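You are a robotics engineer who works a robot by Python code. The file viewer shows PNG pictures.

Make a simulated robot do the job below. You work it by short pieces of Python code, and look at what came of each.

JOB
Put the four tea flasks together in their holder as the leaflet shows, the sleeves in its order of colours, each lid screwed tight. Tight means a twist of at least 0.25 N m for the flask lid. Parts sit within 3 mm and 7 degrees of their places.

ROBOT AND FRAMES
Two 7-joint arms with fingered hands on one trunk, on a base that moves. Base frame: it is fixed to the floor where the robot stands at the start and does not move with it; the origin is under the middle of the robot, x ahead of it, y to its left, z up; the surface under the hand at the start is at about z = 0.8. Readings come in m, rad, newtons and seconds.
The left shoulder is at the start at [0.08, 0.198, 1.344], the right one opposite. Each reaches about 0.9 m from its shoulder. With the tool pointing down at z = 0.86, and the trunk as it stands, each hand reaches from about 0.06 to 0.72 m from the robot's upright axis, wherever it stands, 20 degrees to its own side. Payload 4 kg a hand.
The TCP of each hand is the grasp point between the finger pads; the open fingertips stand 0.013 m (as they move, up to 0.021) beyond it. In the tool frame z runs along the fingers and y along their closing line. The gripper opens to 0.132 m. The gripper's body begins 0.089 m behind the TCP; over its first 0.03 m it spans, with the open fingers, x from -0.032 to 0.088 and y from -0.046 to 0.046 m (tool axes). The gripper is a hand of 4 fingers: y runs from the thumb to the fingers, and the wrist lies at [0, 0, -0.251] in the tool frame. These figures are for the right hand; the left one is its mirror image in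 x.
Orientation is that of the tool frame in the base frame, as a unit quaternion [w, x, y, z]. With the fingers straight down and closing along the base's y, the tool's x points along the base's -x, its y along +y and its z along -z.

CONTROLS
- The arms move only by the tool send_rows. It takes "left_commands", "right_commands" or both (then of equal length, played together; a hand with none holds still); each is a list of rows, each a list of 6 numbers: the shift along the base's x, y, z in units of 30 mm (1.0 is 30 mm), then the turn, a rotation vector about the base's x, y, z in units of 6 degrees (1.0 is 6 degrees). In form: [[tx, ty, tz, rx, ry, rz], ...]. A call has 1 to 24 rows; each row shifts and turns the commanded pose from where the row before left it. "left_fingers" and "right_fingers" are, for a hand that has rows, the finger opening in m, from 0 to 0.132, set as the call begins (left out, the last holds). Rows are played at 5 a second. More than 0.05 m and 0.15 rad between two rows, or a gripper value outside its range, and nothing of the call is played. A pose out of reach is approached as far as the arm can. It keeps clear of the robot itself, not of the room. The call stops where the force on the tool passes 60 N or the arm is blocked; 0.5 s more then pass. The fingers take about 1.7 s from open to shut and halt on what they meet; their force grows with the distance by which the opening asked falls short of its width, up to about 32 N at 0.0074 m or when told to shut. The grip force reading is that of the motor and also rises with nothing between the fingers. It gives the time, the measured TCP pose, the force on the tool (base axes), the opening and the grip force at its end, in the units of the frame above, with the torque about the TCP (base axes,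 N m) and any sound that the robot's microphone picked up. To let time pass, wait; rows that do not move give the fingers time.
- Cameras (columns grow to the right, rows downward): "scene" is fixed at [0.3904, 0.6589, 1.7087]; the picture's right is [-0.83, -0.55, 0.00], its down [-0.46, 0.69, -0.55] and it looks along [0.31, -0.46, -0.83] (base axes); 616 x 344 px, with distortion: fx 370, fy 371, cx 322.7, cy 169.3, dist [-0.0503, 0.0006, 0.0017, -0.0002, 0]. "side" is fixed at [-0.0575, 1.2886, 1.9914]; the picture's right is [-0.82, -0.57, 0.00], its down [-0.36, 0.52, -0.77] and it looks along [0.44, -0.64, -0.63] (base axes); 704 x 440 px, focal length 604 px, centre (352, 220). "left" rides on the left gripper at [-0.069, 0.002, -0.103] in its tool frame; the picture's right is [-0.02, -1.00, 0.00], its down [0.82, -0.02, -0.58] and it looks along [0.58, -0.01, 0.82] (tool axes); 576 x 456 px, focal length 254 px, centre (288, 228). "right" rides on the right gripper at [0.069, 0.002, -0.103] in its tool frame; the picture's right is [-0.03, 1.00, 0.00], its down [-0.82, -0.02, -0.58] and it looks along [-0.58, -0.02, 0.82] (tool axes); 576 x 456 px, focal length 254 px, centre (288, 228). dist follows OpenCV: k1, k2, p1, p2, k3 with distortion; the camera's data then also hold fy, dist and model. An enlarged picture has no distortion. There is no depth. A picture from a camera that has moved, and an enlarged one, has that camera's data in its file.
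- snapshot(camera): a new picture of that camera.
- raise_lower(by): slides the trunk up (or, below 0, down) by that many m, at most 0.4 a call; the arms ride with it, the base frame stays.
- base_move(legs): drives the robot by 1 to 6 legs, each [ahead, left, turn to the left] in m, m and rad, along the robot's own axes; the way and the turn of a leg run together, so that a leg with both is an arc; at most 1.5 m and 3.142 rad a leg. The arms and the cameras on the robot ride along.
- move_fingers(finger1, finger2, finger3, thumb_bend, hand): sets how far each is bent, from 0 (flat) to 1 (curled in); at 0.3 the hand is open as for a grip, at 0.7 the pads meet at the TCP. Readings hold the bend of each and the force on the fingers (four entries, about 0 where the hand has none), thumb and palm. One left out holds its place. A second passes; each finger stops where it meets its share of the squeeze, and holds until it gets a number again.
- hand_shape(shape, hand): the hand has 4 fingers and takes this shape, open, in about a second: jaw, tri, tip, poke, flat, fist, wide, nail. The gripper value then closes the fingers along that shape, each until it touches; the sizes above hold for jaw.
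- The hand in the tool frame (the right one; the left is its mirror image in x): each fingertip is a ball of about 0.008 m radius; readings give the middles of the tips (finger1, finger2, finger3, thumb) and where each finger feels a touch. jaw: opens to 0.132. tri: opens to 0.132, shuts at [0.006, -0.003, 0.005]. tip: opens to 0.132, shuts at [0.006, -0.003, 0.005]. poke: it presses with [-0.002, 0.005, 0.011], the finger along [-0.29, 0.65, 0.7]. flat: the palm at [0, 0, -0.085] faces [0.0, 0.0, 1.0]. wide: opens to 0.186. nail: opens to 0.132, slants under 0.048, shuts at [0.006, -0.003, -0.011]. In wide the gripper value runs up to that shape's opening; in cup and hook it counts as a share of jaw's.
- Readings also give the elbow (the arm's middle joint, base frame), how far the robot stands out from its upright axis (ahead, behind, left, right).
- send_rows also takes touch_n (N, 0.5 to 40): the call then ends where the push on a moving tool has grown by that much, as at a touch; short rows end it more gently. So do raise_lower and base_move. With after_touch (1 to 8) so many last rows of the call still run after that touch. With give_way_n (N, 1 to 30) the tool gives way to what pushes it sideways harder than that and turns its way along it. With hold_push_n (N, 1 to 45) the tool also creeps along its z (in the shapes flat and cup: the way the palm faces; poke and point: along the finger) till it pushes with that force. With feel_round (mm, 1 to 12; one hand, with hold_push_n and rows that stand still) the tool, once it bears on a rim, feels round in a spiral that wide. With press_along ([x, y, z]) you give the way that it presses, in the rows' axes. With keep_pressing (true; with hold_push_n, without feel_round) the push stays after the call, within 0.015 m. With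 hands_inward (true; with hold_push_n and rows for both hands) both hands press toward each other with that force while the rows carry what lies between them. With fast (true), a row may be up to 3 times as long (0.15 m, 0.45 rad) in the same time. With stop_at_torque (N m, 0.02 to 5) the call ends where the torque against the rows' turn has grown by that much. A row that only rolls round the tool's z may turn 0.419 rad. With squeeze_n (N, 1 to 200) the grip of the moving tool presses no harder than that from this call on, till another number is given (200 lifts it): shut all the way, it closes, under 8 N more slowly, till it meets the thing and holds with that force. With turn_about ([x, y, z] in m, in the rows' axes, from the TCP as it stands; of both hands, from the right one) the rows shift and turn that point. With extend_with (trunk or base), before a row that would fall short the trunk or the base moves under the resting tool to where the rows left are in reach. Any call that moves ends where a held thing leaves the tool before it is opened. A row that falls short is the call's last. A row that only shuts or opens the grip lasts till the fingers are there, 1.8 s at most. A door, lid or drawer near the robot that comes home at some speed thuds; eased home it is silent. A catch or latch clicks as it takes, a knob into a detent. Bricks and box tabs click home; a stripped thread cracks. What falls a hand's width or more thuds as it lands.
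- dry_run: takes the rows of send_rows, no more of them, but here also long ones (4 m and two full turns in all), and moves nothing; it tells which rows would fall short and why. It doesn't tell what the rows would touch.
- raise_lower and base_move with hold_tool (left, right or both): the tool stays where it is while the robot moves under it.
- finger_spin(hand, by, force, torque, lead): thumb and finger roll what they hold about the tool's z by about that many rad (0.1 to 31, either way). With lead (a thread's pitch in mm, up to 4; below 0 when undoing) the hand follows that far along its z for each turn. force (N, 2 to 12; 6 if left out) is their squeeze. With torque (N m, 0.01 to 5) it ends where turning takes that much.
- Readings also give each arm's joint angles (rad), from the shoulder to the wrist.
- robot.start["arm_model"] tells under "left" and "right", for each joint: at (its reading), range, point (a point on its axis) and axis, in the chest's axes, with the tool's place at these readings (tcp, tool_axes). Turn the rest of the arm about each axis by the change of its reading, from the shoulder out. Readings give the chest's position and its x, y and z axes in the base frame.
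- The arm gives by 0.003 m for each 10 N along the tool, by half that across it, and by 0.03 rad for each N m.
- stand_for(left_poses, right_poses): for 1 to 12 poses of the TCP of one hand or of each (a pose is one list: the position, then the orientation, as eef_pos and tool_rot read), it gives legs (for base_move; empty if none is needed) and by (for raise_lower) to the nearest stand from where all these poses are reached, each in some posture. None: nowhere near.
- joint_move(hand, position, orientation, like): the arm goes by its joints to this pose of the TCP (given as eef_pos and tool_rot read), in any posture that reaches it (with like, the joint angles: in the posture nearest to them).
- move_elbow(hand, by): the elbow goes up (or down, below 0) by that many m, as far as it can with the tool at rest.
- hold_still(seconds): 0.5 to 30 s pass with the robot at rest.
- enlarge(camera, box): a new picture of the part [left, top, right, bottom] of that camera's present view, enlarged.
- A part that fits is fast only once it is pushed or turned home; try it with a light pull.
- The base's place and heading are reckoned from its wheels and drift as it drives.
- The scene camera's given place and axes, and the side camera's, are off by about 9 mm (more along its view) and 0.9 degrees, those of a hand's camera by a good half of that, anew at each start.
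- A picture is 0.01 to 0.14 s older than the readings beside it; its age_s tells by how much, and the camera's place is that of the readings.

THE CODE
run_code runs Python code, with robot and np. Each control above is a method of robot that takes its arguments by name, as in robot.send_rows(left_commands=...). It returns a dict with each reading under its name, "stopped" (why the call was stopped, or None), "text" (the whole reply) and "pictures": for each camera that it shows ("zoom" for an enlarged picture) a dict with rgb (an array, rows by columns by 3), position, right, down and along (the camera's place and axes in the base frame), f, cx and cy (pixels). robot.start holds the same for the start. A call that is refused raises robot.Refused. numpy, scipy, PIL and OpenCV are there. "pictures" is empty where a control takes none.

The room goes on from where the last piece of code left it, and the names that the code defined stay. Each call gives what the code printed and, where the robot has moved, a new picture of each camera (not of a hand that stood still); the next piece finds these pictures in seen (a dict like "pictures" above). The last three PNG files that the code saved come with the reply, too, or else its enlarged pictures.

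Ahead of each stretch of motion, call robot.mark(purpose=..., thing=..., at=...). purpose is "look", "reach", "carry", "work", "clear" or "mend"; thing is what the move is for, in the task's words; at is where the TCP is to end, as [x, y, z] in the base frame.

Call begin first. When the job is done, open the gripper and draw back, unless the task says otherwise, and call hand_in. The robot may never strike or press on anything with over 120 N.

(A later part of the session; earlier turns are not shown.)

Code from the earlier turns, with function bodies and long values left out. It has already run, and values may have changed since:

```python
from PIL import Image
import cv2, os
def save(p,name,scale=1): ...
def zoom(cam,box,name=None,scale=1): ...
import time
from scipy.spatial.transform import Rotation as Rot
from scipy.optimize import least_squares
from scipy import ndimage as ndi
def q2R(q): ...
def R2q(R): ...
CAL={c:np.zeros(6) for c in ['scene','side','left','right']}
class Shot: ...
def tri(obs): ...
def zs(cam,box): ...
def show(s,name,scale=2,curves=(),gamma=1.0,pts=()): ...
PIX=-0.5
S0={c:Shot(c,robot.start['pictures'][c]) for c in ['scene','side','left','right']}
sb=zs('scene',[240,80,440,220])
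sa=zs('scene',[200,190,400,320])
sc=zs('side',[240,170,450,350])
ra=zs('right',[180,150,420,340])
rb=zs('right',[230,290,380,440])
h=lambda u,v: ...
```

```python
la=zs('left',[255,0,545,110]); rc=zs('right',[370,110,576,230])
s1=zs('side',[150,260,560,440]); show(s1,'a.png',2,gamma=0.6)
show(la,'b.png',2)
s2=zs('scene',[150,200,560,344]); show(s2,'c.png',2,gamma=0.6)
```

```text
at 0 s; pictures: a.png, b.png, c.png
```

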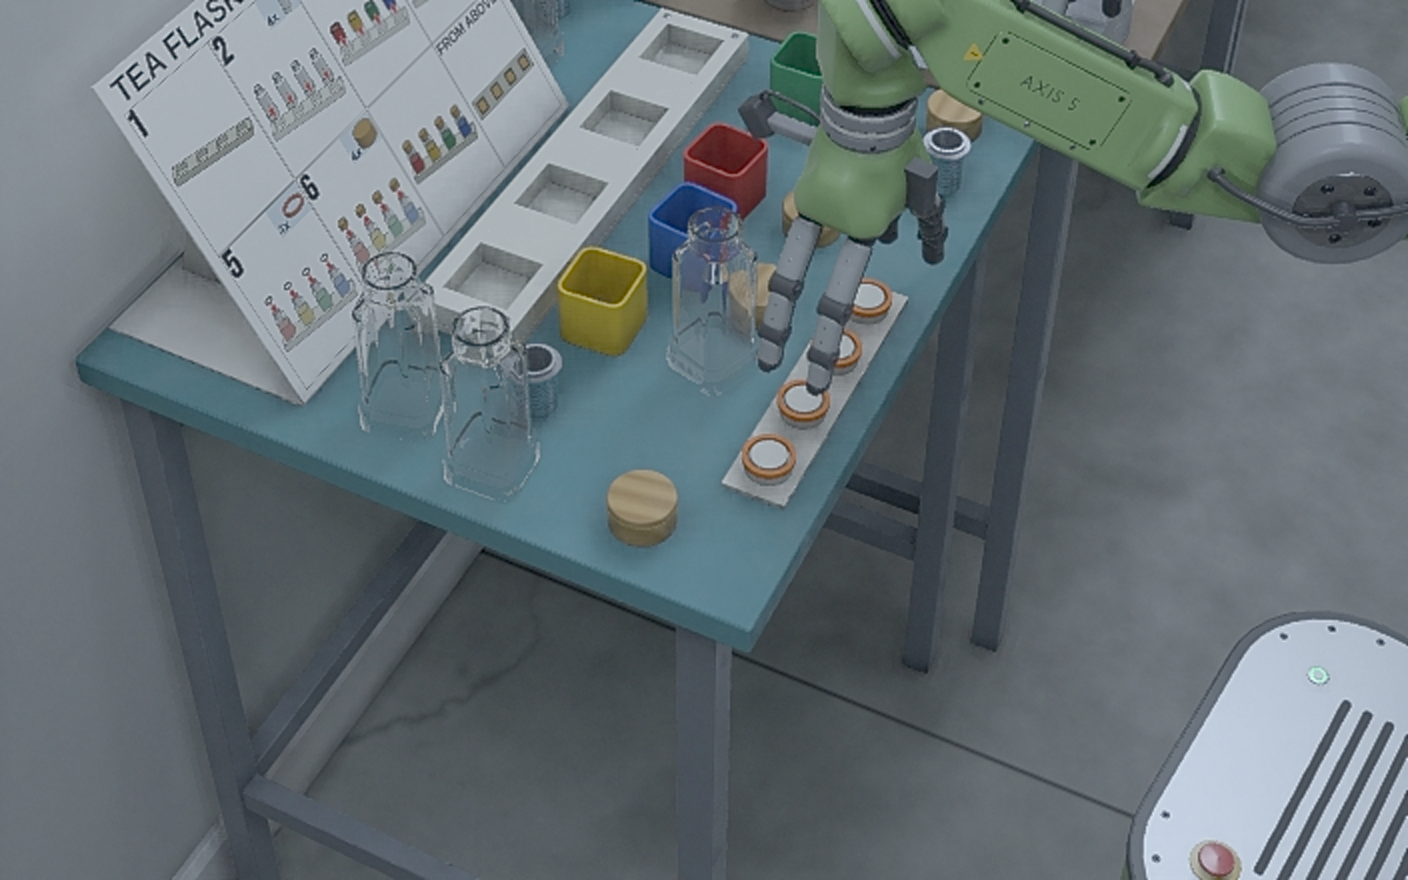

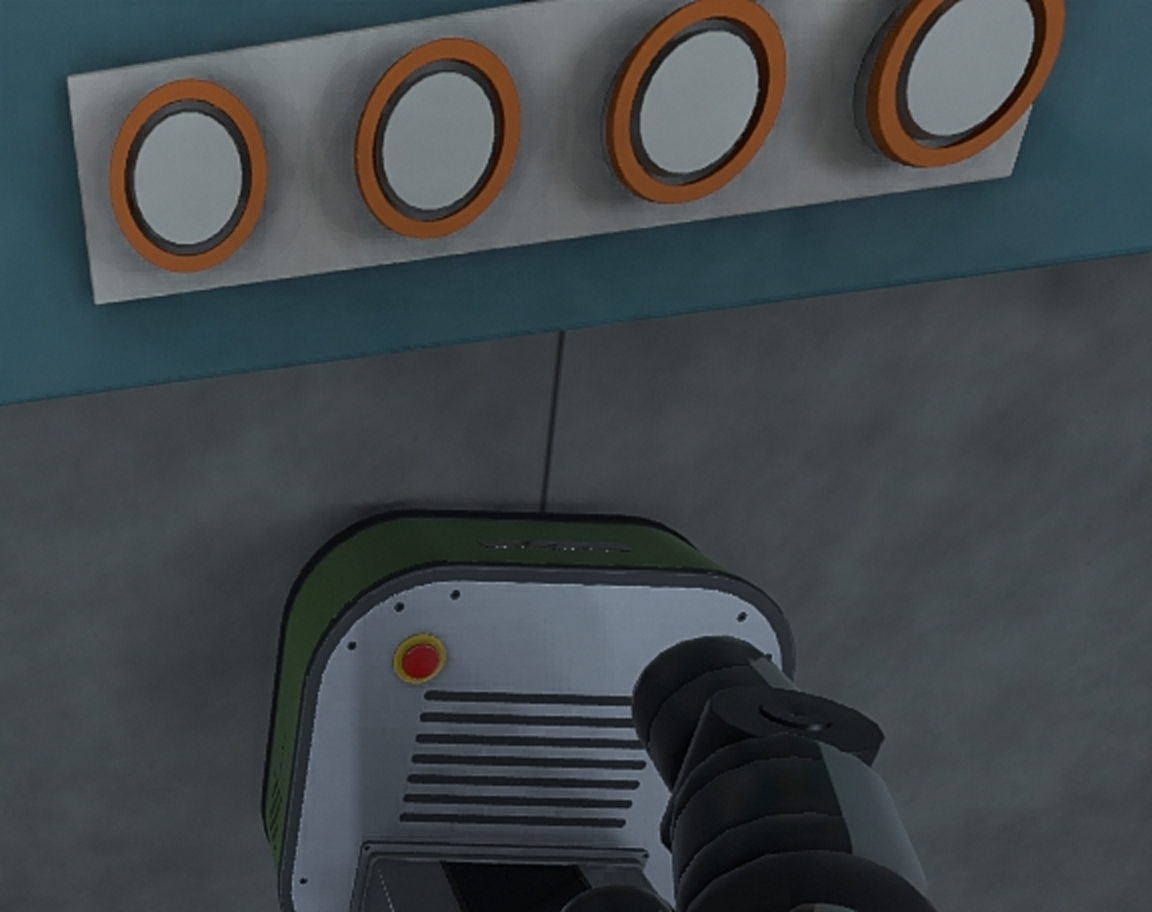

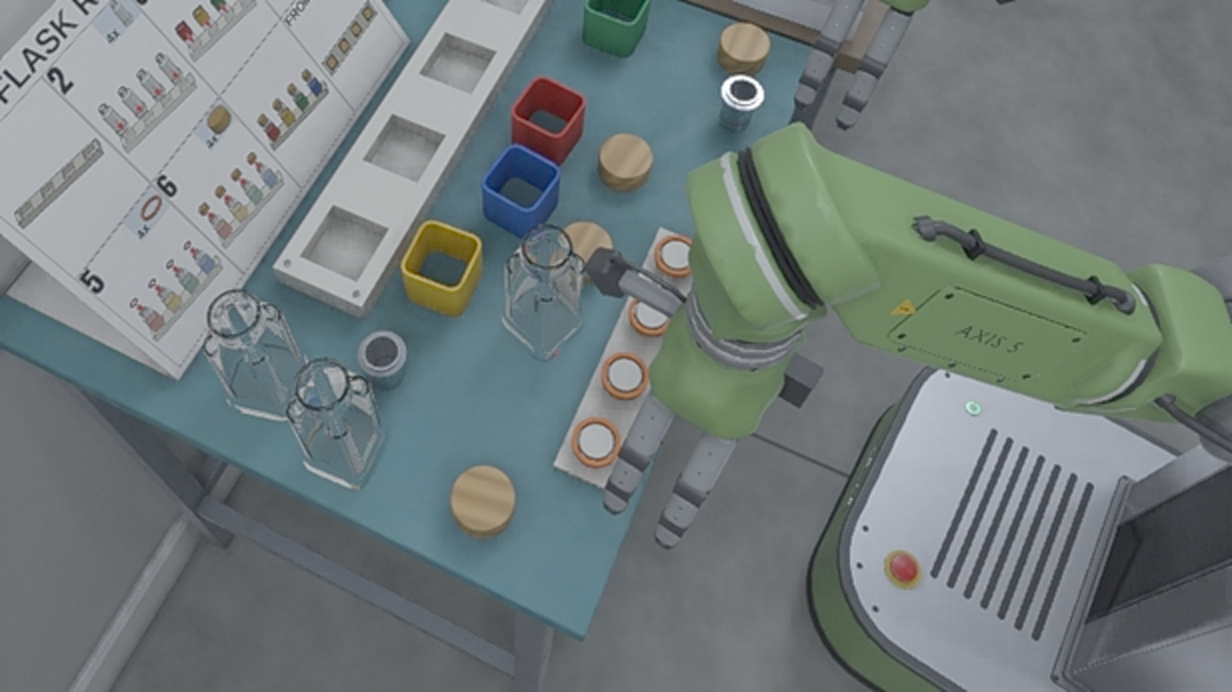

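```python
def Rz(a): return np.array([[np.cos(a),-np.sin(a),0],[np.sin(a),np.cos(a),0],[0,0,1]])
def pcorner(H,i,c):
    x,y,z,a,pitch,w=H
    sx=1 if c[0]=='F' else -1; sy=1 if c[1]=='L' else -1
    return np.array([x,y,z])+Rz(a)@np.array([sx*w/2,(2.5-i)*pitch+sy*w/2,0])
obsH=[]
def addH(s,i,**k):
    for c,uv in k.items(): obsH.append((s,i,c,np.array(uv)/2+0.25))
addH(sb,4,FR=(497,160),NR=(573,187),NL=(532,252),FL=(452,222)); addH(sb,3,FR=(411,283),NR=(497,316),NL=(454,385),FL=(366,351))
addH(sb,2,FR=(324,420),NR=(412,456),NL=(364,535),FL=(272,497)); addH(sa,1,FR=(410,32),NR=(509,75),NL=(450,170),FL=(349,124))
addH(sc,4,FR=(701,101),NR=(781,124),NL=(742,173),FL=(660,149)); addH(sc,3,FR=(621,196),NR=(701,221),NL=(660,275),FL=(575,248))
addH(sc,2,FR=(532,300),NR=(616,326),NL=(571,386),FL=(483,356)); addH(sc,1,FR=(437,412),NR=(524,445),FL=(383,475))
addH(rb,4,NR=(330,186),NL=(523,164),FL=(549,272),FR=(370,291)); addH(rb,3,NR=(702,145),NL=(905,122),FL=(906,235),FR=(719,254)); addH(rb,2,NR=(1094,100),FR=(1084,216))
rc2=zs('right',[370,110,576,330])
H2=lambda u,v:np.array([u,v])/2+0.25
free={'peg1':[(sa,H2(883,459)),(sc,H2(846,714)),(la,H2(188,178))],
'peg2':[(sa,H2(935,339)),(sc,H2(894,637)),(la,H2(439,141)),(rc2,H2(957,185))],
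'peg3':[(la,H2(698,101)),(rc2,H2(722,215))],
'peg4':[(la,H2(969,62)),(rc2,H2(494,258)),(sc,H2(988,489))],
'bFL':[(sa,H2(808,501)),(sc,H2(780,754)),(la,H2(68,76))],
'bNL':[(sc,H2(867,784)),(la,H2(95,303))],
'bFR':[(sa,H2(1000,73)),(rc2,H2(376,328)),(ra,H2(1001,188))],
'bNR':[(sc,H2(1043,486)),(rc2,H2(383,174)),(la,H2(1010,176))],
'lidm':[(sb,H2(714,493)),(ra,H2(846,410))],
'lidr':[(sb,H2(915,302)),(ra,H2(190,337))],
'strn':[(sb,H2(912,379)),(ra,H2(443,285)),(sc,H2(1099,267))],
'lidl':[(sa,H2(679,562)),(sc,H2(665,775))],
'strl':[(sa,H2(497,297)),(sc,H2(515,577))],
'f1':[(sa,H2(230,229)),(sc,H2(305,451))],'f2':[(sa,H2(390,356)),(sc,H2(435,530))],'f3':[(sa,H2(795,107)),(sc,H2(769,387))],
'tNL':[(s1,H2(750,629)),(s2,H2(586,631))],
'estop':[(s1,H2(1216,858)),(s2,H2(905,569)),(la,H2(421,661))],
}
names=list(free); cams=['scene','side','left','right']
SIG={'scene':[.006,.006,.01,.01,.01,.01],'side':[.006,.006,.01,.01,.01,.01],'left':[.003]*3+[.006]*3,'right':[.003]*3+[.006]*3}
def res(x):
    cal={c:x[6*i:6*i+6] for i,c in enumerate(cams)}; H=x[24:30]; r=[]
    for c in cams: r+=list(cal[c]/np.array(SIG[c]))
    for s,i,c,uv in obsH: r+=list((s.proj(pcorner(H,i,c),cal[s.cam])[0]-uv)/0.6)
    for k,n in enumerate(names):
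        for s,uv in free[n]: r+=list((s.proj(x[30+3*k:33+3*k],cal[s.cam])[0]-uv)/0.9)
    zz=[x[32+3*names.index(n)] for n in ['peg1','peg2','peg3','peg4']]; r+=list((np.array(zz)-np.mean(zz))/.0002)
    zz=[x[32+3*names.index(n)] for n in ['bFL','bNL','bFR','bNR']]; r+=list((np.array(zz)-np.mean(zz))/.0002)
    zz=[x[32+3*names.index(n)] for n in ['lidm','lidr','lidl']]; r+=list((np.array(zz)-np.mean(zz))/.0002)
    return np.array(r)
x0=np.r_[np.zeros(24),.803,.189,.82,.15,.114,.056,np.concatenate([tri(free[n])[0] for n in names])]
o=least_squares(res,x0,loss='soft_l1',x_scale='jac'); x=o.x
cov=np.linalg.inv(o.jac.T@o.jac); sd=np.sqrt(np.diag(cov))
print(np.sqrt(np.mean(o.fun**2)))
for i,c in enumerate(cams): CAL[c]=x[6*i:6*i+6].copy(); print(c,CAL[c],sd[6*i:6*i+6])
print('H',x[24:30],sd[24:30])
P={n:x[30+3*k:33+3*k] for k,n in enumerate(names)}
for n in names: print(n,P[n],np.round([np.linalg.norm(s.proj(P[n])[0]-uv) for s,uv in free[n]],1))
```

```text
0.7294970412359725
scene [-0.0029  0.0007  0.0017  0.0093  0.0013 -0.0019] [0.0035 0.0037 0.0046 0.0036 0.0034 0.004 ]
side [ 0.0019 -0.0015  0.0002  0.0057 -0.0005 -0.0043] [0.0046 0.0044 0.0082 0.0027 0.003  0.0039]
left [-0.0002  0.0023 -0.0025  0.0019 -0.0032 -0.0015] [0.0023 0.0032 0.0029 0.0047 0.0044 0.0044]
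right [-0.0001 -0.0017  0.0034 -0.0083  0.0018  0.0052] [0.0026 0.0029 0.0035 0.0041 0.0036 0.0033]
H [0.8065 0.1844 0.8256 0.1481 0.115  0.0593] [0.004  0.0028 0.0043 0.0041 0.0007 0.0004]
peg1 [0.4941 0.3823 0.8161] [0.4 0.3 0.1]
peg2 [0.5034 0.3193 0.8161] [0.4 1.  0.5 0.3]
peg3 [0.5125 0.2562 0.8161] [0.7 3.3]
peg4 [0.5218 0.1925 0.8161] [0.2 0.2 1.2]
bFL [0.5148 0.4139 0.8015] [0.1 0.7 0.2]
bNL [0.4646 0.4065 0.8016] [0.9 0.3]
bFR [0.5517 0.168  0.8016] [0.5 0.3 0.3]
bNR [0.5003 0.1603 0.8015] [2.2 0.6 0.7]
lidm [0.6155 0.1285 0.8196] [0.1 0.1]
lidr [ 0.5828 -0.0635  0.8196] [0.6 0.2]
strn [0.5515 0.0124 0.846 ] [0.8 0.2 0.4]
lidl [0.5458 0.4735 0.8196] [0.1 0.2]
strl [0.6797 0.4267 0.848 ] [0.4 0.5]
f1 [0.7584 0.4925 0.9488] [0.5 0.6]
f2 [0.6676 0.4982 0.9477] [0.4 0.6]
f3 [0.5929 0.3107 0.9447] [0.2 0.2]
tNL [0.4274 0.5064 0.7887] [0.6 0.7]
estop [0.1462 0.1251 0.2476] [0.6 1.  0.9]
at 0 s; pictures: 025_zoom.png
```

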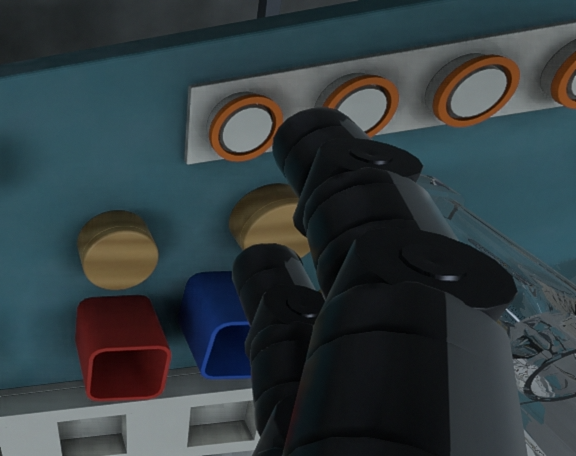

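```python
A=0.1481; O=np.array([0.8065,0.1844,0])
def T(X): return Rz(-A)@(np.array(X)-O)   # table coords: u away from robot, v left
def W(u,v,z): return O+Rz(A)@np.array([u,v,z])
ZT=0.797
for z in [0.03,0.08,0.24]:
    print(z,'base front',la.onz(H2(500,512),z),la.onz(H2(500,567),z),'left',la.onz(H2(263,800),z),la.onz(H2(290,850),z),'scene',s2.onz(H2(808,580),z),s2.onz(H2(860,480),z),s2.onz(H2(900,660),z))
print('right leg foot',[T(s1.onz(H2(*u),0)) for u in [(904,665),(923,672),(929,668)]])
print('other table leg',[T(s1.onz(H2(*u),0)) for u in [(972,646),(996,650)]])
print('table corners',T(s1.onz(H2(750,629),ZT)),T(s1.onz(H2(77,356),ZT)),T(ra.onz(H2(0,90),ZT)),T(rb.onz(H2(355,537),ZT)),T(rb.onz(H2(100,0),ZT)),T(la.onz(H2(0,405),ZT)))
print('left leg',[T(s1.onz(H2(*u),z)) for u in [(680,630),(716,645),(731,648)] for z in [0.7,0.74]])
rr=S0['right']; print('right cam legs',T(rr.onz((404,70),0)),T(rr.onz((240,83),0)))
# leaflet
sl=zs('scene',[110,50,300,260]); sl2=zs('side',[170,120,330,310])
for n,a,b in [('TL',(167,213),(183,207)),('TR',(351,18),(396,28)),('BL',(316,336),(324,421)),('BR',(444,150),(504,220))]:
    X,e=tri([(sl,a),(sl2,b)]); print(n,T(X),np.round(e,4))
sz=zs('scene',[215,80,275,130])
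print('f4',T(tri([(sz,H2(938,116)),(sl2,(470,98))])[0]),T(tri([(sz,H2(938,116)),(rb,H2(672,836))])[0]))
print('str3',T(tri([(sz,H2(1118,196)),(rb,H2(427,535))])[0]),'str4',T(rb.onz(H2(528,602),0.847)),T(sz.onz(H2(822,190),0.847)))
for n in names: print(n,T(P[n]))
for n,s,u in [('yellow',sa,(605,126)),('red',sb,(586,410)),('blue',sb,(539,528)),('green',sb,(702,226))]: print(n,T(s.onz(H2(*u),0.852)))
print('lid4',T(sa.onz(H2(862,108),0.8196)))
print('robot',T([0,0,0]))
show(sl,'a.png',1)
```

```text
0.03 base front [0.227  0.0051 0.03  ] [ 0.1701 -0.0084  0.03  ] left [-0.1237  0.2195  0.03  ] [-0.196   0.1773  0.03  ] scene [0.22   0.1404 0.03  ] [ 0.2151 -0.0362  0.03  ] [0.0672 0.1658 0.03  ]
0.08 base front [0.2388 0.0227 0.08  ] [0.1845 0.0099 0.08  ] left [-0.096   0.2274  0.08  ] [-0.1651  0.1872  0.08  ] scene [0.2252 0.1559 0.08  ] [ 0.2204 -0.0155  0.08  ] [0.0769 0.1805 0.08  ]
0.24 base front [0.2769 0.0791 0.24  ] [0.2308 0.0683 0.24  ] left [-0.0073  0.2529  0.24  ] [-0.066   0.2188  0.24  ] scene [0.2417 0.2055 0.24  ] [0.2374 0.051  0.24  ] [0.108  0.2277 0.24  ]
right leg foot [array([-0.2677, -0.2105, -0.    ]), array([-0.2909, -0.2111,  0.    ]), array([-0.2951, -0.2194,  0.    ])]
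other table leg [array([-0.3288, -0.2704,  0.    ]), array([-0.3558, -0.2775,  0.    ])]
table corners [-0.3293  0.3806  0.797 ] [0.2683 0.3776 0.797 ] [-0.3305 -0.246   0.797 ] [ 0.2626 -0.2618  0.797 ] [-0.0933 -0.2606  0.797 ] [-0.3288  0.3032  0.797 ]
left leg [array([-0.2525,  0.3371,  0.7   ]), array([-0.2661,  0.3644,  0.74  ]), array([-0.283 ,  0.3374,  0.7   ]), array([-0.2957,  0.3647,  0.74  ]), array([-0.2944,  0.3349,  0.7   ]), array([-0.3067,  0.3622,  0.74  ])]
right cam legs [-0.2822  0.3299  0.    ] [-0.3495 -0.2829  0.    ]
TL [0.2269 0.3377 1.0573] [0.0001 0.0001]
TR [ 0.2223 -0.0838  1.0578] [0.0005 0.0005]
BL [0.0799 0.3372 0.7905] [0.0007 0.0007]
BR [ 0.0717 -0.0813  0.7955] [0.0001 0.0001]
f4 [ 0.1429 -0.1265  0.9477] [ 0.1445 -0.1277  0.9451]
str3 [ 0.1546 -0.2077  0.8473] str4 [ 0.2167 -0.1799  0.847 ] [ 0.2197 -0.1801  0.847 ]
peg1 [-0.2797  0.2419  0.8161]
peg2 [-0.2799  0.1781  0.8161]
peg3 [-0.2802  0.1144  0.8161]
peg4 [-0.2804  0.05    0.8161]
bFL [-0.2546  0.2701  0.8015]
bNL [-0.3054  0.2702  0.8016]
bFR [-0.2544  0.0214  0.8016]
bNR [-0.3064  0.0213  0.8015]
lidm [-0.1972 -0.0271  0.8196]
lidr [-0.2578 -0.2122  0.8196]
strn [-0.2775 -0.1325  0.846 ]
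lidl [-0.2151  0.3244  0.8196]
strl [-0.0897  0.2584  0.848 ]
f1 [-0.0021  0.3118  0.9488]
f2 [-0.091   0.3308  0.9477]
f3 [-0.1926  0.1564  0.9447]
tNL [-0.3275  0.3744  0.7887]
estop [-0.6618  0.0388  0.2476]
yellow [-0.0952  0.1598  0.852 ]
red [-0.1149 -0.028   0.852 ]
blue [-0.1239  0.0554  0.852 ]
green [-0.123  -0.1852  0.852 ]
lid4 [-0.2     0.0807  0.8196]
robot [-0.8249 -0.0634  0.    ]
at 0 s; pictures: a.png
```

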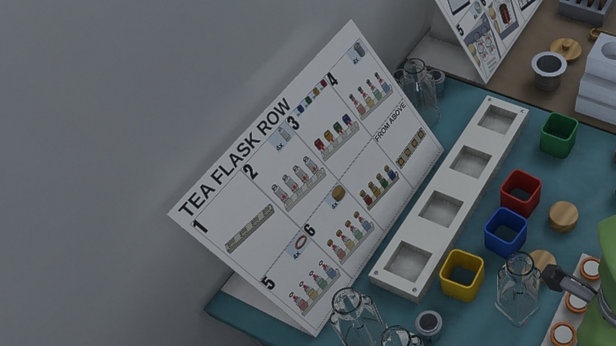

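```python
def zoom_on(cam,X,rad,ref=None,maxz=6):
    """enlarged picture round world point X, radius rad (m)"""
    s=ref if ref is not None else Shot(cam,robot.snapshot(camera=cam)['pictures'][cam])
    Hh,Ww=s.rgb.shape[:2]
    p,R=s.pose(); Y=(np.array(X)-p)@R
    if Y[2]<0.02: return None
    dd=np.array([[1,0,0],[-1,0,0],[0,1,0],[0,-1,0],[0,0,1],[0,0,-1]])*rad
    uv=s.proj(np.array(X)+dd@R.T); c=s.proj(X)[0]
    if not(0<c[0]<Ww and 0<c[1]<Hh): return None
    hw=max(np.abs(uv[:,0]-c[0]).max(),Ww/2/maxz); hh=max(np.abs(uv[:,1]-c[1]).max(),Hh/2/maxz)
    k=min(max(hw/Ww,hh/Hh),0.5); hw,hh=k*Ww,k*Hh
    c=np.clip(c,[hw,hh],[Ww-hw,Hh-hh])
    return zs(cam,[c[0]-hw,c[1]-hh,c[0]+hw,c[1]+hh])
OBJ0={'f1':(-.002,.312,.87,.075),'f2':(-.091,.331,.87,.075),'f3':(-.193,.156,.87,.075),'f4':(.143,-.127,.87,.08),
'yellow':(-.095,.16,.825,.055),'blue':(-.124,.055,.825,.055),'red':(-.115,-.028,.825,.055),'green':(-.123,-.185,.825,.055),
'sA':(-.09,.258,.825,.04),'sB':(-.2775,-.1325,.825,.04),'sC':(.155,-.208,.825,.04),'sD':(.218,-.18,.825,.04),
'r1':(-.28,.242,.81,.03),'r2':(-.28,.178,.81,.03),'r3':(-.28,.114,.81,.03),'r4':(-.28,.05,.81,.03),
'lA':(-.215,.324,.81,.035),'lB':(-.2,.081,.81,.035),'lC':(-.197,-.027,.81,.035),'lD':(-.258,-.212,.81,.035),
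'p1':(0,.1725,.82,.055),'p2':(0,.0575,.82,.055),'p3':(0,-.0575,.82,.055),'p4':(0,-.1725,.82,.055)}
Z0={}
t0=time.time()
for n,(u,v,z,rad) in OBJ0.items():
    for c in cams:
        s=zoom_on(c,W(u,v,z),rad,S0[c])
        if s is not None: s.era=0; Z0[n,c]=s
print(time.time()-t0,len(Z0))
def montage(shots,name,cols=2,curves=None,gamma=0.75,scale=1):
    ims=[]
    for i,s in enumerate(shots):
        show(s,'/tmp/_t.png',scale,curves=(curves[i] if curves else ()),gamma=gamma); ims.append(np.array(Image.open('/tmp/_t.png')))
    hh=max(i.shape[0] for i in ims); ww=max(i.shape[1] for i in ims); rows=-(-len(ims)//cols)
    M=np.zeros((rows*hh,cols*ww,3),np.uint8)
    for k,i in enumerate(ims): M[(k//cols)*hh:(k//cols)*hh+i.shape[0],(k%cols)*ww:(k%cols)*ww+i.shape[1]]=i
    Image.fromarray(M).save(name)
montage([Z0[n,'side'] for n in ['f1','f2','f3','f4']],'a.png')
montage([Z0[n,'scene'] for n in ['f1','f2','f3','f4']],'b.png')
montage([Z0['sB','side'],Z0['sB','right'],Z0['sC','right'],Z0['r1','side']],'c.png')
```

```text
42.144484996795654 72
at 0 s; pictures: b.png, _t.png, c.png
```

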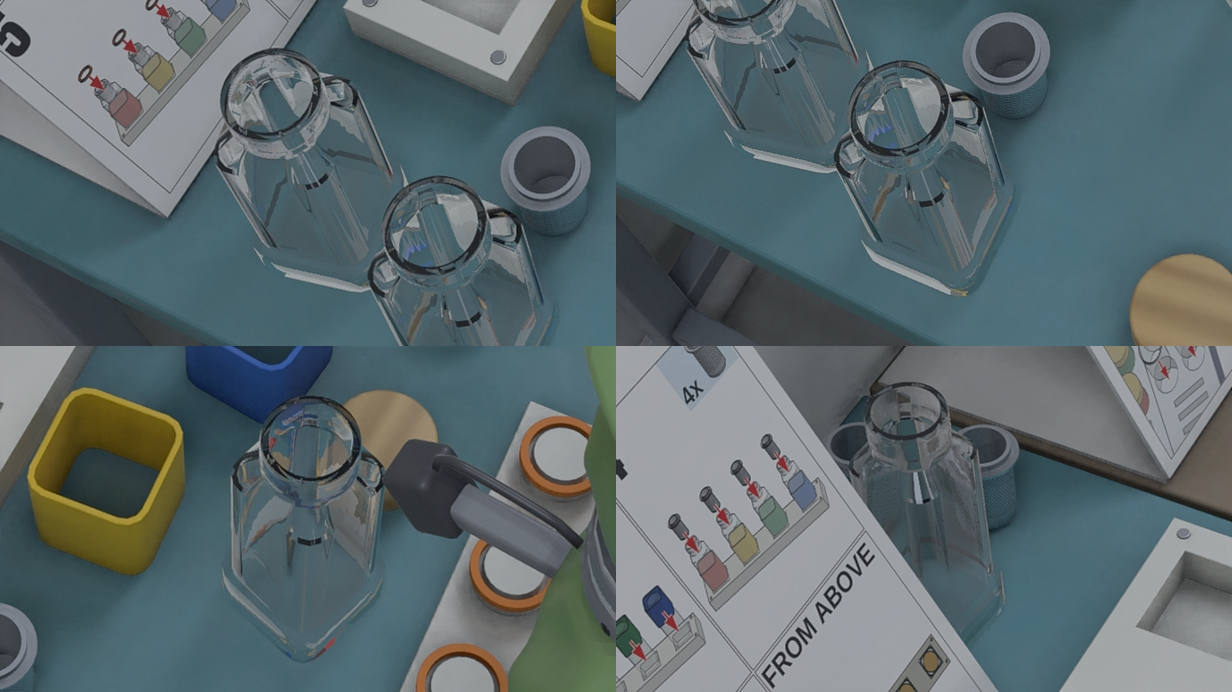

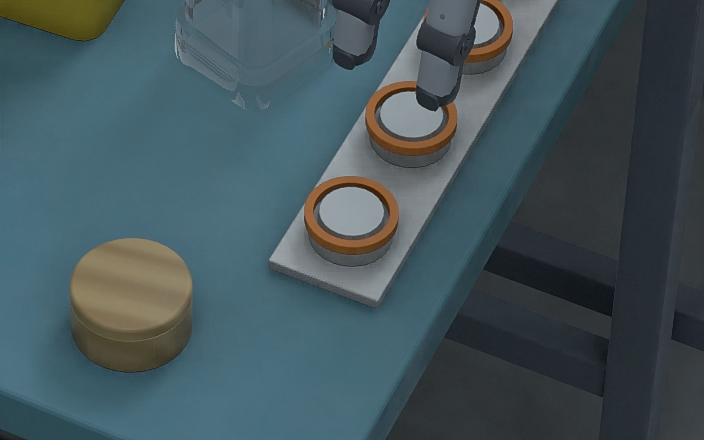

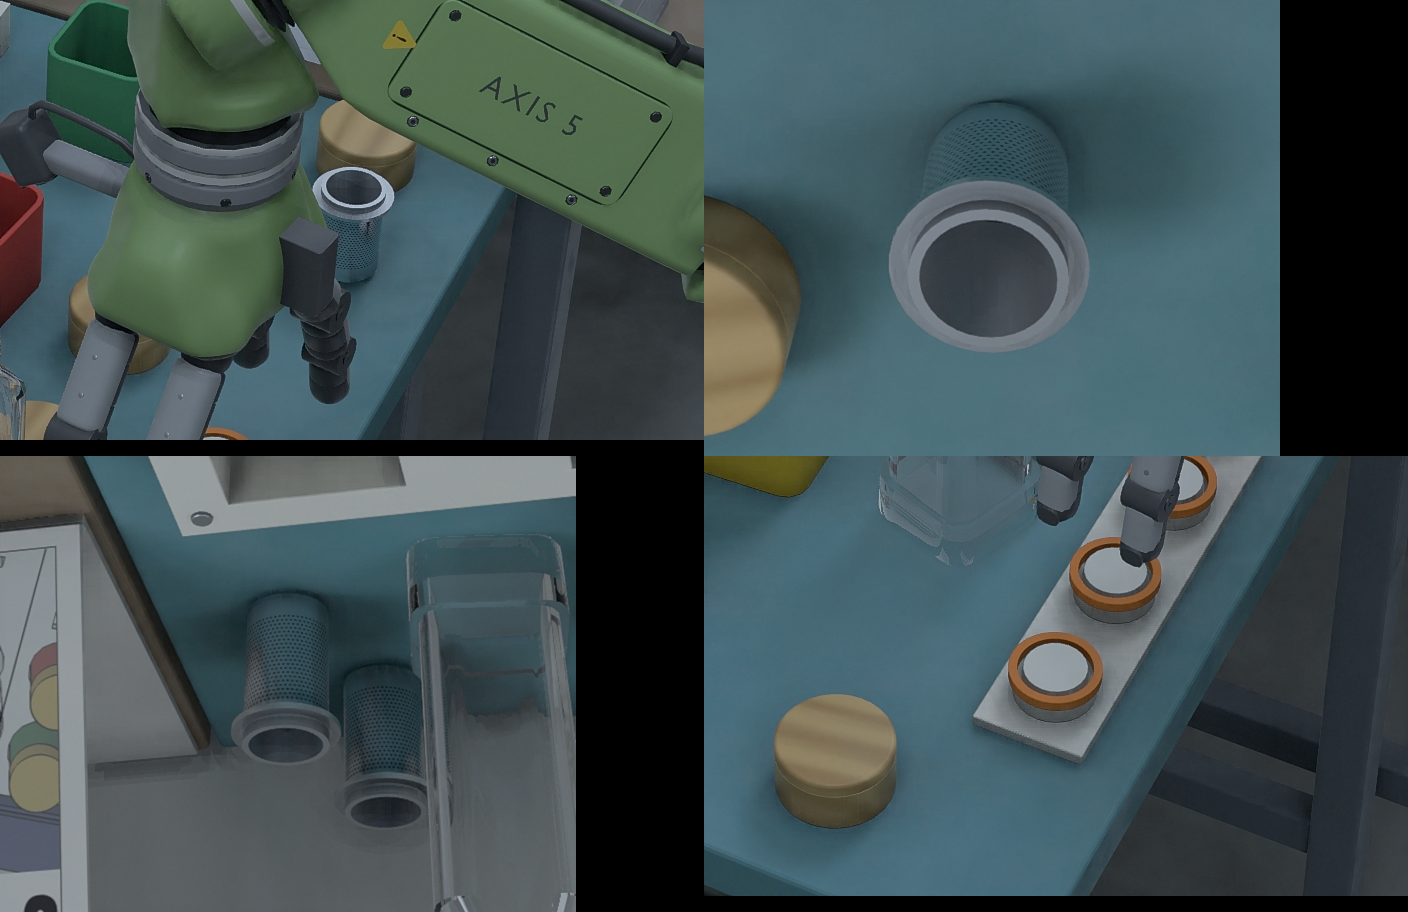

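```python
def render(s,scale=1,curves=(),gamma=0.75,pts=()):
    im=s.rgb
    if gamma!=1: im=(255*(im/255.)**gamma).astype(np.uint8)
    im=cv2.resize(im,None,fx=scale,fy=scale,interpolation=cv2.INTER_CUBIC) if scale!=1 else im.copy()
    p,R=s.pose()
    for C in curves:
        if np.min((C-p)@R[:,2])<0.005: continue
        uv=s.proj(C)*scale-0.5
        if np.all(np.abs(uv)<1e5):
            o=im.copy(); cv2.polylines(o,[np.round(uv*16).astype(np.int32)],False,(255,0,255),1,cv2.LINE_AA,4); im=cv2.addWeighted(o,.7,im,.3,0)
    for u in pts: cv2.circle(im,tuple(int(k) for k in np.round((np.array(u)*scale-0.5)*16)),12,(255,255,0),-1,cv2.LINE_AA,4)
    return im
def show(s,name,scale=2,curves=(),gamma=0.75,pts=()): Image.fromarray(render(s,scale,curves,gamma,pts)).save(name)
def montage(shots,name,cols=2,curves=None,gamma=0.75,scale=1,pts=None):
    ims=[render(s,scale,(curves[i] if curves else ()),gamma,(pts[i] if pts else ())) for i,s in enumerate(shots)]
    hh=max(i.shape[0] for i in ims); ww=max(i.shape[1] for i in ims); rows=-(-len(ims)//cols)
    M=np.zeros((rows*hh,cols*ww,3),np.uint8)
    for k,i in enumerate(ims): M[(k//cols)*hh:(k//cols)*hh+i.shape[0],(k%cols)*ww:(k%cols)*ww+i.shape[1]]=i
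    Image.fromarray(M).save(name)
GC=np.array([0.35,0.17,0])
G=np.zeros(6)   # start frame -> frame of the readings after the drive
def _pose(s,cal=None):
    c=(CAL[s.cam] if cal is None else cal)
    p,R=s.p0+s.R0@c[:3], s.R0@Rot.from_rotvec(c[3:]).as_matrix()
    if s.cam in('scene','side') or getattr(s,'era',1)==0:
        Q=Rot.from_rotvec(G[3:]).as_matrix(); p=GC+Q@(p-GC)+G[:3]; R=Q@R
    if s.extra.any(): p=p+s.extra[:3]; R=Rot.from_rotvec(s.extra[3:]).as_matrix()@R
    return p,R
Shot.pose=_pose
for s in [ra,rb,la,rc,rc2,S0['left'],S0['right']]: s.era=0
def circ(x,y,z,r,n=48,a0=0,a1=2*np.pi):
    t=np.linspace(a0,a1,n+1); return np.c_[x+r*np.cos(t),y+r*np.sin(t),np.full(n+1,z)]
def rsq(x,y,z,a,w,rc,ns=9,nc=3):
    pts=[]; e=w/2-rc
    for k in range(4):
        q=[(w/2,t) for t in np.linspace(-e,e,ns)]
        if rc>0: q+=[(e+rc*np.cos(t),e+rc*np.sin(t)) for t in np.linspace(0,np.pi/2,nc+2)[1:-1]]
        pts+=[Rz(a+k*np.pi/2)@np.array([u,v,0]) for u,v in q]
    pts.append(pts[0]); return np.array(pts)+[x,y,z]
def seg(a,b,n=12,m=0.08): return np.array(a)+np.outer(np.linspace(m,1-m,n),np.array(b)-np.array(a))
def edges(s,C,L=5,pol=0,thr=3.0,sig=None):
    """edge points near the projected curve C; returns idx, points, normals"""
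    if not hasattr(s,'fl'): s.fl=[ndi.gaussian_filter(255*(s.rgb[:,:,k]/255.)**0.8,0.7).astype(np.float32) for k in range(3)]
    p,R=s.pose()
    if np.min((C-p)@R[:,2])<0.01: return np.zeros(0,int),np.zeros((0,2)),np.zeros((0,2))
    uv=s.proj(C); t=np.gradient(uv,axis=0); t/=np.linalg.norm(t,axis=1)[:,None]+1e-9; n=np.c_[t[:,1],-t[:,0]]
    d=np.arange(-L-1,L+1.01,0.25); Hh,Ww=s.rgb.shape[:2]
    Q=uv[:,None,None,:]+d[None,:,None,None]*n[:,None,None,:]+np.array([-1.5,-.5,.5,1.5])[None,None,:,None]*t[:,None,None,:]-0.5
    pr=np.stack([ndi.map_coordinates(f,[Q[...,1],Q[...,0]],order=1,mode='nearest').mean(2) for f in s.fl],-1)
    g=ndi.gaussian_filter1d(pr,2,axis=1,order=1)*4
    m=np.linalg.norm(g,axis=2)/np.sqrt(3)
    if pol: m=m*((g.sum(2)*pol)>0)
    w=np.exp(-0.5*(d/(sig or L*0.7))**2)
    I=[];PP=[]
    for i in range(len(uv)):
        if not(L+2<uv[i,0]<Ww-L-2 and L+2<uv[i,1]<Hh-L-2): continue
        k=np.where((m[i,1:-1]>m[i,:-2])&(m[i,1:-1]>=m[i,2:])&(m[i,1:-1]>thr))[0]+1
        k=k[np.abs(d[k])<=L]
        if not len(k): continue
        k=k[np.argmax(np.sqrt(m[i,k])*w[k])]; a,b,c=m[i,k-1:k+2]
        I.append(i); PP.append(uv[i]+n[i]*(d[k]+0.25*0.5*(a-c)/(a-2*b+c)))
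    I=np.array(I,int); return I,np.array(PP).reshape(-1,2),n[I]
V={'H.x':.8065,'H.y':.1844,'H.a':.1481,'H.z':.8256,'H.p':.115,'H.w':.0593,'zt':.797,
'fl.z':.946,'fl.ro':.0205,'fl.ri':.0175,'sl.z':.852,'sl.wo':.058,'sl.wi':.052,'sl.ro':.011,'sl.ri':.008,
'st.z':.8465,'st.ri':.0125,'st.ro':.0145,'st.zf':.842,'st.rf':.019,'pg.z':.8161,'pg.r':.014,'rg.z':.818,'rg.ro':.0205,'rg.ri':.0165,'ld.z':.8196,'ld.r':.025}
for n,(u,v,z,r) in OBJ0.items():
    if n[0]=='p': continue
    X=W(u,v,0); V[n+'.x'],V[n+'.y']=X[:2]; V[n+'.a']=A
for n,k in [('f1','f1'),('f2','f2'),('f3','f3'),('sA','strl'),('sB','strn'),('lA','lidl'),('lC','lidm'),('lD','lidr'),('r1','peg1'),('r2','peg2'),('r3','peg3'),('r4','peg4')]:
    V[n+'.x'],V[n+'.y']=P[k][:2]
for i in range(1,5): V[f'g{i}.x'],V[f'g{i}.y']=V[f'r{i}.x'],V[f'r{i}.y']
SLV=['red','yellow','green','blue']
def pocket(i,V=V): return np.array([V['H.x'],V['H.y'],0])+Rz(V['H.a'])@np.array([0,(2.5-i)*V['H.p'],0])
def model(n,V=V):
    if n[0]=='p':
        c=pocket(int(n[1]),V); c[2]=V['H.z']; w=V['H.w']/2
        K=[c+Rz(V['H.a']+k*np.pi/2)@np.array([w,w,0]) for k in range(5)]
        return [seg(K[k],K[k+1]) for k in range(4)]
    x,y=V[n+'.x'],V[n+'.y']
    if n in SLV: return [rsq(x,y,V['sl.z'],V[n+'.a'],V['sl.wo'],V['sl.ro']),rsq(x,y,V['sl.z'],V[n+'.a'],V['sl.wi'],V['sl.ri'])]
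    if n[0]=='f': return [circ(x,y,V['fl.z'],V['fl.ro'])]
    if n[0]=='s': return [circ(x,y,V['st.z'],V['st.ri']),circ(x,y,V['st.zf'],V['st.rf'])]
    if n[0]=='r': g='g'+n[1]; return [circ(V[g+'.x'],V[g+'.y'],V['pg.z'],V['pg.r']),circ(x,y,V['rg.z'],V['rg.ro']),circ(x,y,V['rg.z'],V['rg.ri'])]
    if n[0]=='l': return [circ(x,y,V['ld.z'],V['ld.r'])]
def crop(s,X,half):
    import copy
    c=s.proj(X)[0]; Hh,Ww=s.rgb.shape[:2]
    x0=int(np.clip(c[0]-half,0,Ww-2*half)); y0=int(np.clip(c[1]-half,0,Hh-2*half))
    t=copy.copy(s); t.rgb=s.rgb[y0:y0+2*half,x0:x0+2*half].copy(); t.cx-=x0; t.cy-=y0
    if hasattr(t,'fl'): del t.fl
    return t
def view(keys,name,half=90,scale=2,cols=4,Z=None):
    Z=Z or Z0
    montage([crop(Z[k],model(k[0])[0].mean(0),half) for k in keys],name,cols,[model(k[0]) for k in keys],scale=scale)
view([(n,c) for c in ['scene','side','right'] for n in ['yellow','blue','red','green'] if (n,c) in Z0],'a.png',half=170,scale=1)
view([('sA','scene'),('sB','scene'),('sB','right'),('sA','side'),('r1','scene'),('r1','side'),('r1','left'),('r4','right'),('lA','scene'),('lA','side'),('lC','right'),('f2','scene')],'b.png',half=170,scale=1)
```

```text
at 0 s; pictures: a.png, b.png
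```

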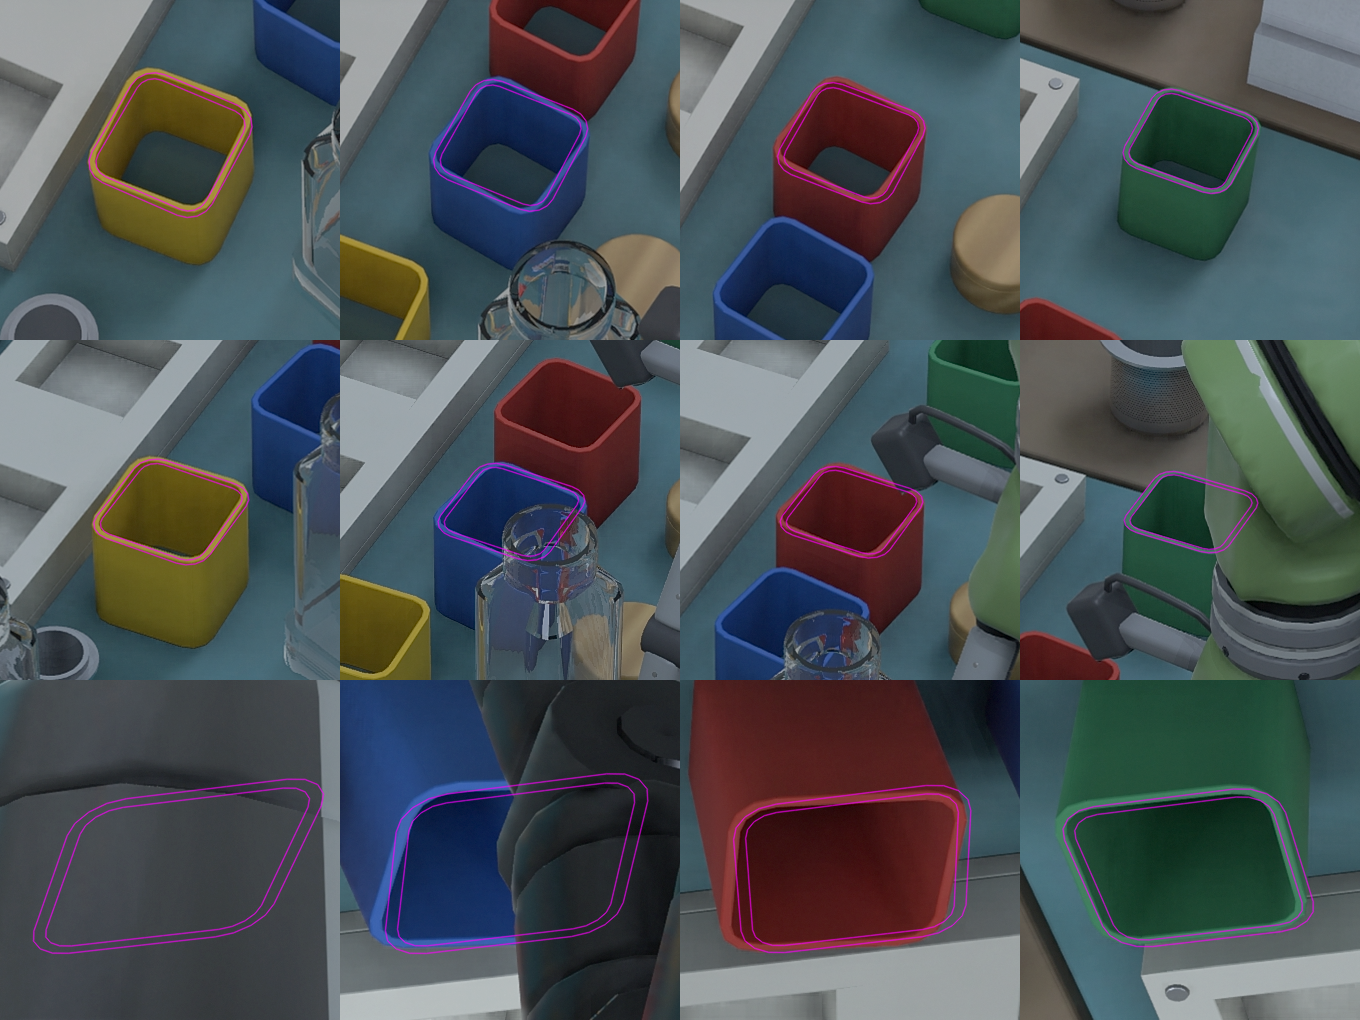

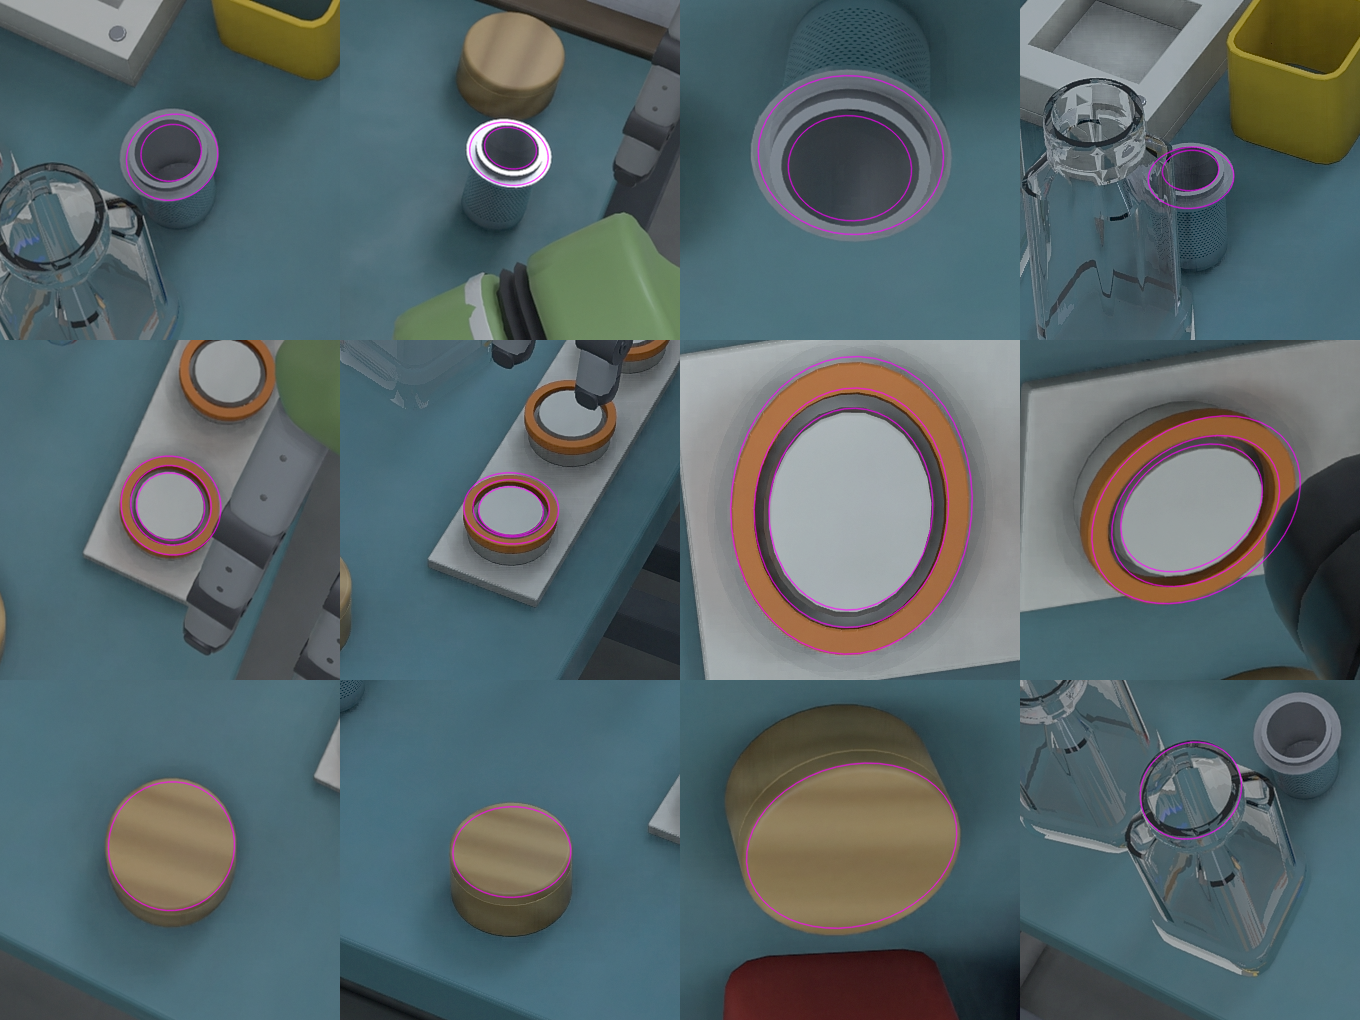

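```python
def polar(n):
    if n[0]=='p': return [0]*4
    if n in SLV: return [-1,1]
    if n[0]=='f': return [0]
    if n[0]=='s': return [1,0]
    if n[0]=='r': return [-1,0,0]
    return [0]
class Ob:
    def __init__(o,s,fn,pols=None,w=1.0,name=''): o.s=s;o.fn=fn;o.pols=pols;o.w=w;o.name=name
    def extract(o,L=5,thr=2.0):
        o.E=[]
        for k,C in enumerate(o.fn(V)):
            pol=o.pols[k] if o.pols else 0
            if pol:
                uv=o.s.proj(C); t=np.gradient(uv,axis=0); pol*=np.sign(np.sum(np.c_[t[:,1],-t[:,0]]*(uv-uv.mean(0))))
            o.E.append(edges(o.s,C,L,pol,thr))
        return o
    def res(o):
        r=[np.sum((o.s.proj(C[I])-Pp)*N,1) for C,(I,Pp,N) in zip(o.fn(V),o.E) if len(I)]
        return np.concatenate(r)*o.w if r else np.zeros(0)
    def pts(o): return np.concatenate([e[1] for e in o.E])
def mkob(n,s,w=1.0): return Ob(s,(lambda V,n=n:model(n,V)),polar(n),w,n)
def getp(k):
    if k[0]=='@': c,i=k[1:].split('.'); return (G if c=='G' else CAL[c])[int(i)]
    return V[k]
def setp(k,v):
    if k[0]=='@': c,i=k[1:].split('.'); (G if c=='G' else CAL[c])[int(i)]=v
    else: V[k]=v
def camkeys(*cs): return [f'@{c}.{i}' for c in cs for i in range(6)]
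PRI={f'@{c}.{i}':(0,SIG[c][i]) for c in cams for i in range(6)}
def fit(obs,keys,Ls=(6,4,2.5),iters=4,c=0.7,pri=None,verbose=True,sig=2.0):
    pr=dict(PRI); pr.update(pri or {})
    for L in Ls:
        if L: 
            for o in obs: o.extract(L)
        base=[o.res() for o in obs]; dep=None
        for it in range(iters):
            base=[o.res() for o in obs]; off=np.cumsum([0]+[len(b) for b in base]); r=np.concatenate(base)
            J=np.zeros((len(r),len(keys))); newdep=[]
            for j,k in enumerate(keys):
                v=getp(k); setp(k,v+1e-5); d=[]
                for i in (dep[j] if dep else range(len(obs))):
                    e=(obs[i].res()-base[i])/1e-5
                    if e.any(): J[off[i]:off[i+1],j]=e; d.append(i)
                setp(k,v); newdep.append(d)
            dep=newdep
            cc=max(c,(L or 0)/4); w=1/(1+(r/cc)**2)/sig**2
            Hm=J.T@(J*w[:,None]); g=J.T@(w*r)
            for j,k in enumerate(keys):
                m,sd=pr.get(k,(getp(k),0.3 if k.endswith('.a') else 0.02)); Hm[j,j]+=1/sd**2; g[j]+=(getp(k)-m)/sd**2
            dx=-np.linalg.solve(Hm,g)
            for j,k in enumerate(keys): setp(k,getp(k)+dx[j])
    sd=np.sqrt(np.diag(np.linalg.inv(Hm))); r=np.concatenate([o.res() for o in obs])
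    if verbose: print('n',len(r),'med',np.median(np.abs(r)).round(2),' '.join(f'{k}={getp(k):.4f}({1000*s:.1f})' for k,s in zip(keys,sd)))
    return dict(zip(keys,sd))
good={'yellow':['scene','side'],'blue':['scene','right'],'red':['scene','side','right'],'green':['scene','right'],
'sA':['scene'],'sB':['scene','side','right'],'sC':['right'],'sD':['right'],'r1':['scene','side','left'],'r2':['scene','side','left','right'],'r3':['left'],'r4':['right','left'],
'lA':['scene','side'],'lC':['scene','right'],'lD':['scene','right'],'lB':['scene'],'f1':['scene','side'],'f2':['scene','side'],'f3':['scene','side'],'f4':['scene','side'],
'p1':['scene','side'],'p2':['scene','side','right'],'p3':['scene','side','right'],'p4':['scene','side','right']}
V['st.ri']=.0138; V['st.rf']=.0203; V['blue.a']=A-.12; V['red.a']=A-.06; V['rg.z']=.8168; V['ld.r']=.0255
OB0={(n,c):mkob(n,Z0[n,c],0.5 if c in('left','right') else 1) for n in good for c in good[n] if (n,c) in Z0}
for n in good:
    if n[0]=='p': continue
    ks=[n+'.x',n+'.y']+([n+'.a'] if n in SLV else [])+([f'g{n[1]}.x',f'g{n[1]}.y'] if n[0]=='r' and n!='red' else [])
    fit([o for k,o in OB0.items() if k[0]==n],ks,Ls=(10,6,4),verbose=False)
objkeys=[k for k in V if k not in('zt','fl.ri','st.ro') and not(k.endswith('.a') and k.split('.')[0] not in SLV+['H'])]
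t0=time.time()
fit(list(OB0.values()),objkeys+camkeys(*cams),Ls=(5,3,2),iters=3); print(time.time()-t0)
view([(n,c) for c in ['scene','side','right'] for n in ['yellow','blue','red','green'] if (n,c) in Z0],'a.png',half=170,scale=1)
view([('sA','scene'),('sB','scene'),('sB','right'),('sC','right'),('sD','right'),('r1','side'),('r1','left'),('r4','right'),('lB','scene'),('lA','side'),('lC','right'),('p4','right')],'b.png',half=170,scale=1)
view([(n,c) for c in ['scene','side'] for n in ['f1','f2','f3','f4']],'c.png',half=85,scale=2)
```

```text
n 4042 med 0.11 H.x=0.8053(2.5) H.y=0.1856(2.1) H.a=0.1470(3.0) H.z=0.8250(2.6) H.p=0.1151(0.6) H.w=0.0602(0.3) fl.z=0.9455(2.3) fl.ro=0.0204(0.1) sl.z=0.8502(2.5) sl.wo=0.0589(0.3) sl.wi=0.0531(0.3) sl.ro=0.0119(0.5) sl.ri=0.0092(0.4) st.z=0.8461(2.5) st.ri=0.0139(0.1) st.zf=0.8422(2.5) st.rf=0.0205(0.1) pg.z=0.8163(2.6) pg.r=0.0140(0.1) rg.z=0.8162(2.6) rg.ro=0.0204(0.1) rg.ri=0.0165(0.1) ld.z=0.8214(2.6) ld.r=0.0255(0.1) f1.x=0.7593(2.4) f1.y=0.4926(2.3) f2.x=0.6677(2.1) f2.y=0.4990(2.2) f3.x=0.5914(1.9) f3.y=0.3123(1.9) f4.x=0.9669(3.2) f4.y=0.0809(2.6) yellow.x=0.6898(2.1) yellow.y=0.3273(2.0) yellow.a=0.1973(7.9) blue.x=0.6754(2.1) blue.y=0.2209(1.9) blue.a=0.0089(9.5) red.x=0.6979(2.2) red.y=0.1382(2.1) red.a=0.0324(8.0) green.x=0.7111(2.4) green.y=-0.0177(2.5) green.a=0.1275(9.9) sA.x=0.6798(2.1) sA.y=0.4279(2.1) sB.x=0.5502(2.1) sB.y=0.0134(2.2) sC.x=0.9903(3.8) sC.y=0.0035(2.8) sD.x=1.0483(4.1) sD.y=0.0404(2.8) r1.x=0.4931(1.9) r1.y=0.3832(1.9) r2.x=0.5024(1.9) r2.y=0.3199(1.8) r3.x=0.5118(1.9) r3.y=0.2566(1.8) r4.x=0.5211(1.9) r4.y=0.1932(1.9) lA.x=0.5446(1.9) lA.y=0.4745(2.1) lB.x=0.5957(2.0) lB.y=0.2357(1.9) lC.x=0.6139(2.1) lC.y=0.1288(2.0) lD.x=0.5814(2.2) lD.y=-0.0627(2.5) g1.x=0.4931(1.9) g1.y=0.3832(1.9) g2.x=0.5024(1.9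) g2.y=0.3199(1.8) g3.x=0.5118(1.9) g3.y=0.2566(1.8) g4.x=0.5211(1.9) g4.y=0.1932(1.9) @scene.0=-0.0034(2.4) @scene.1=0.0007(2.3) @scene.2=0.0005(3.8) @scene.3=0.0078(1.7) @scene.4=0.0023(2.0) @scene.5=-0.0029(2.7) @side.0=0.0011(3.7) @side.1=0.0002(2.6) @side.2=0.0013(7.2) @side.3=0.0058(1.2) @side.4=0.0003(2.3) @side.5=-0.0053(2.2) @left.0=0.0004(2.0) @left.1=0.0027(2.0) @left.2=-0.0037(2.0) @left.3=-0.0012(4.8) @left.4=-0.0060(2.9) @left.5=-0.0049(3.0) @right.0=0.0000(2.2) @right.1=-0.0028(2.0) @right.2=0.0033(2.0) @right.3=-0.0080(1.7) @right.4=0.0039(2.2) @right.5=0.0049(2.4)
24.3066246509552
at 0 s; pictures: a.png, b.png, c.png
```

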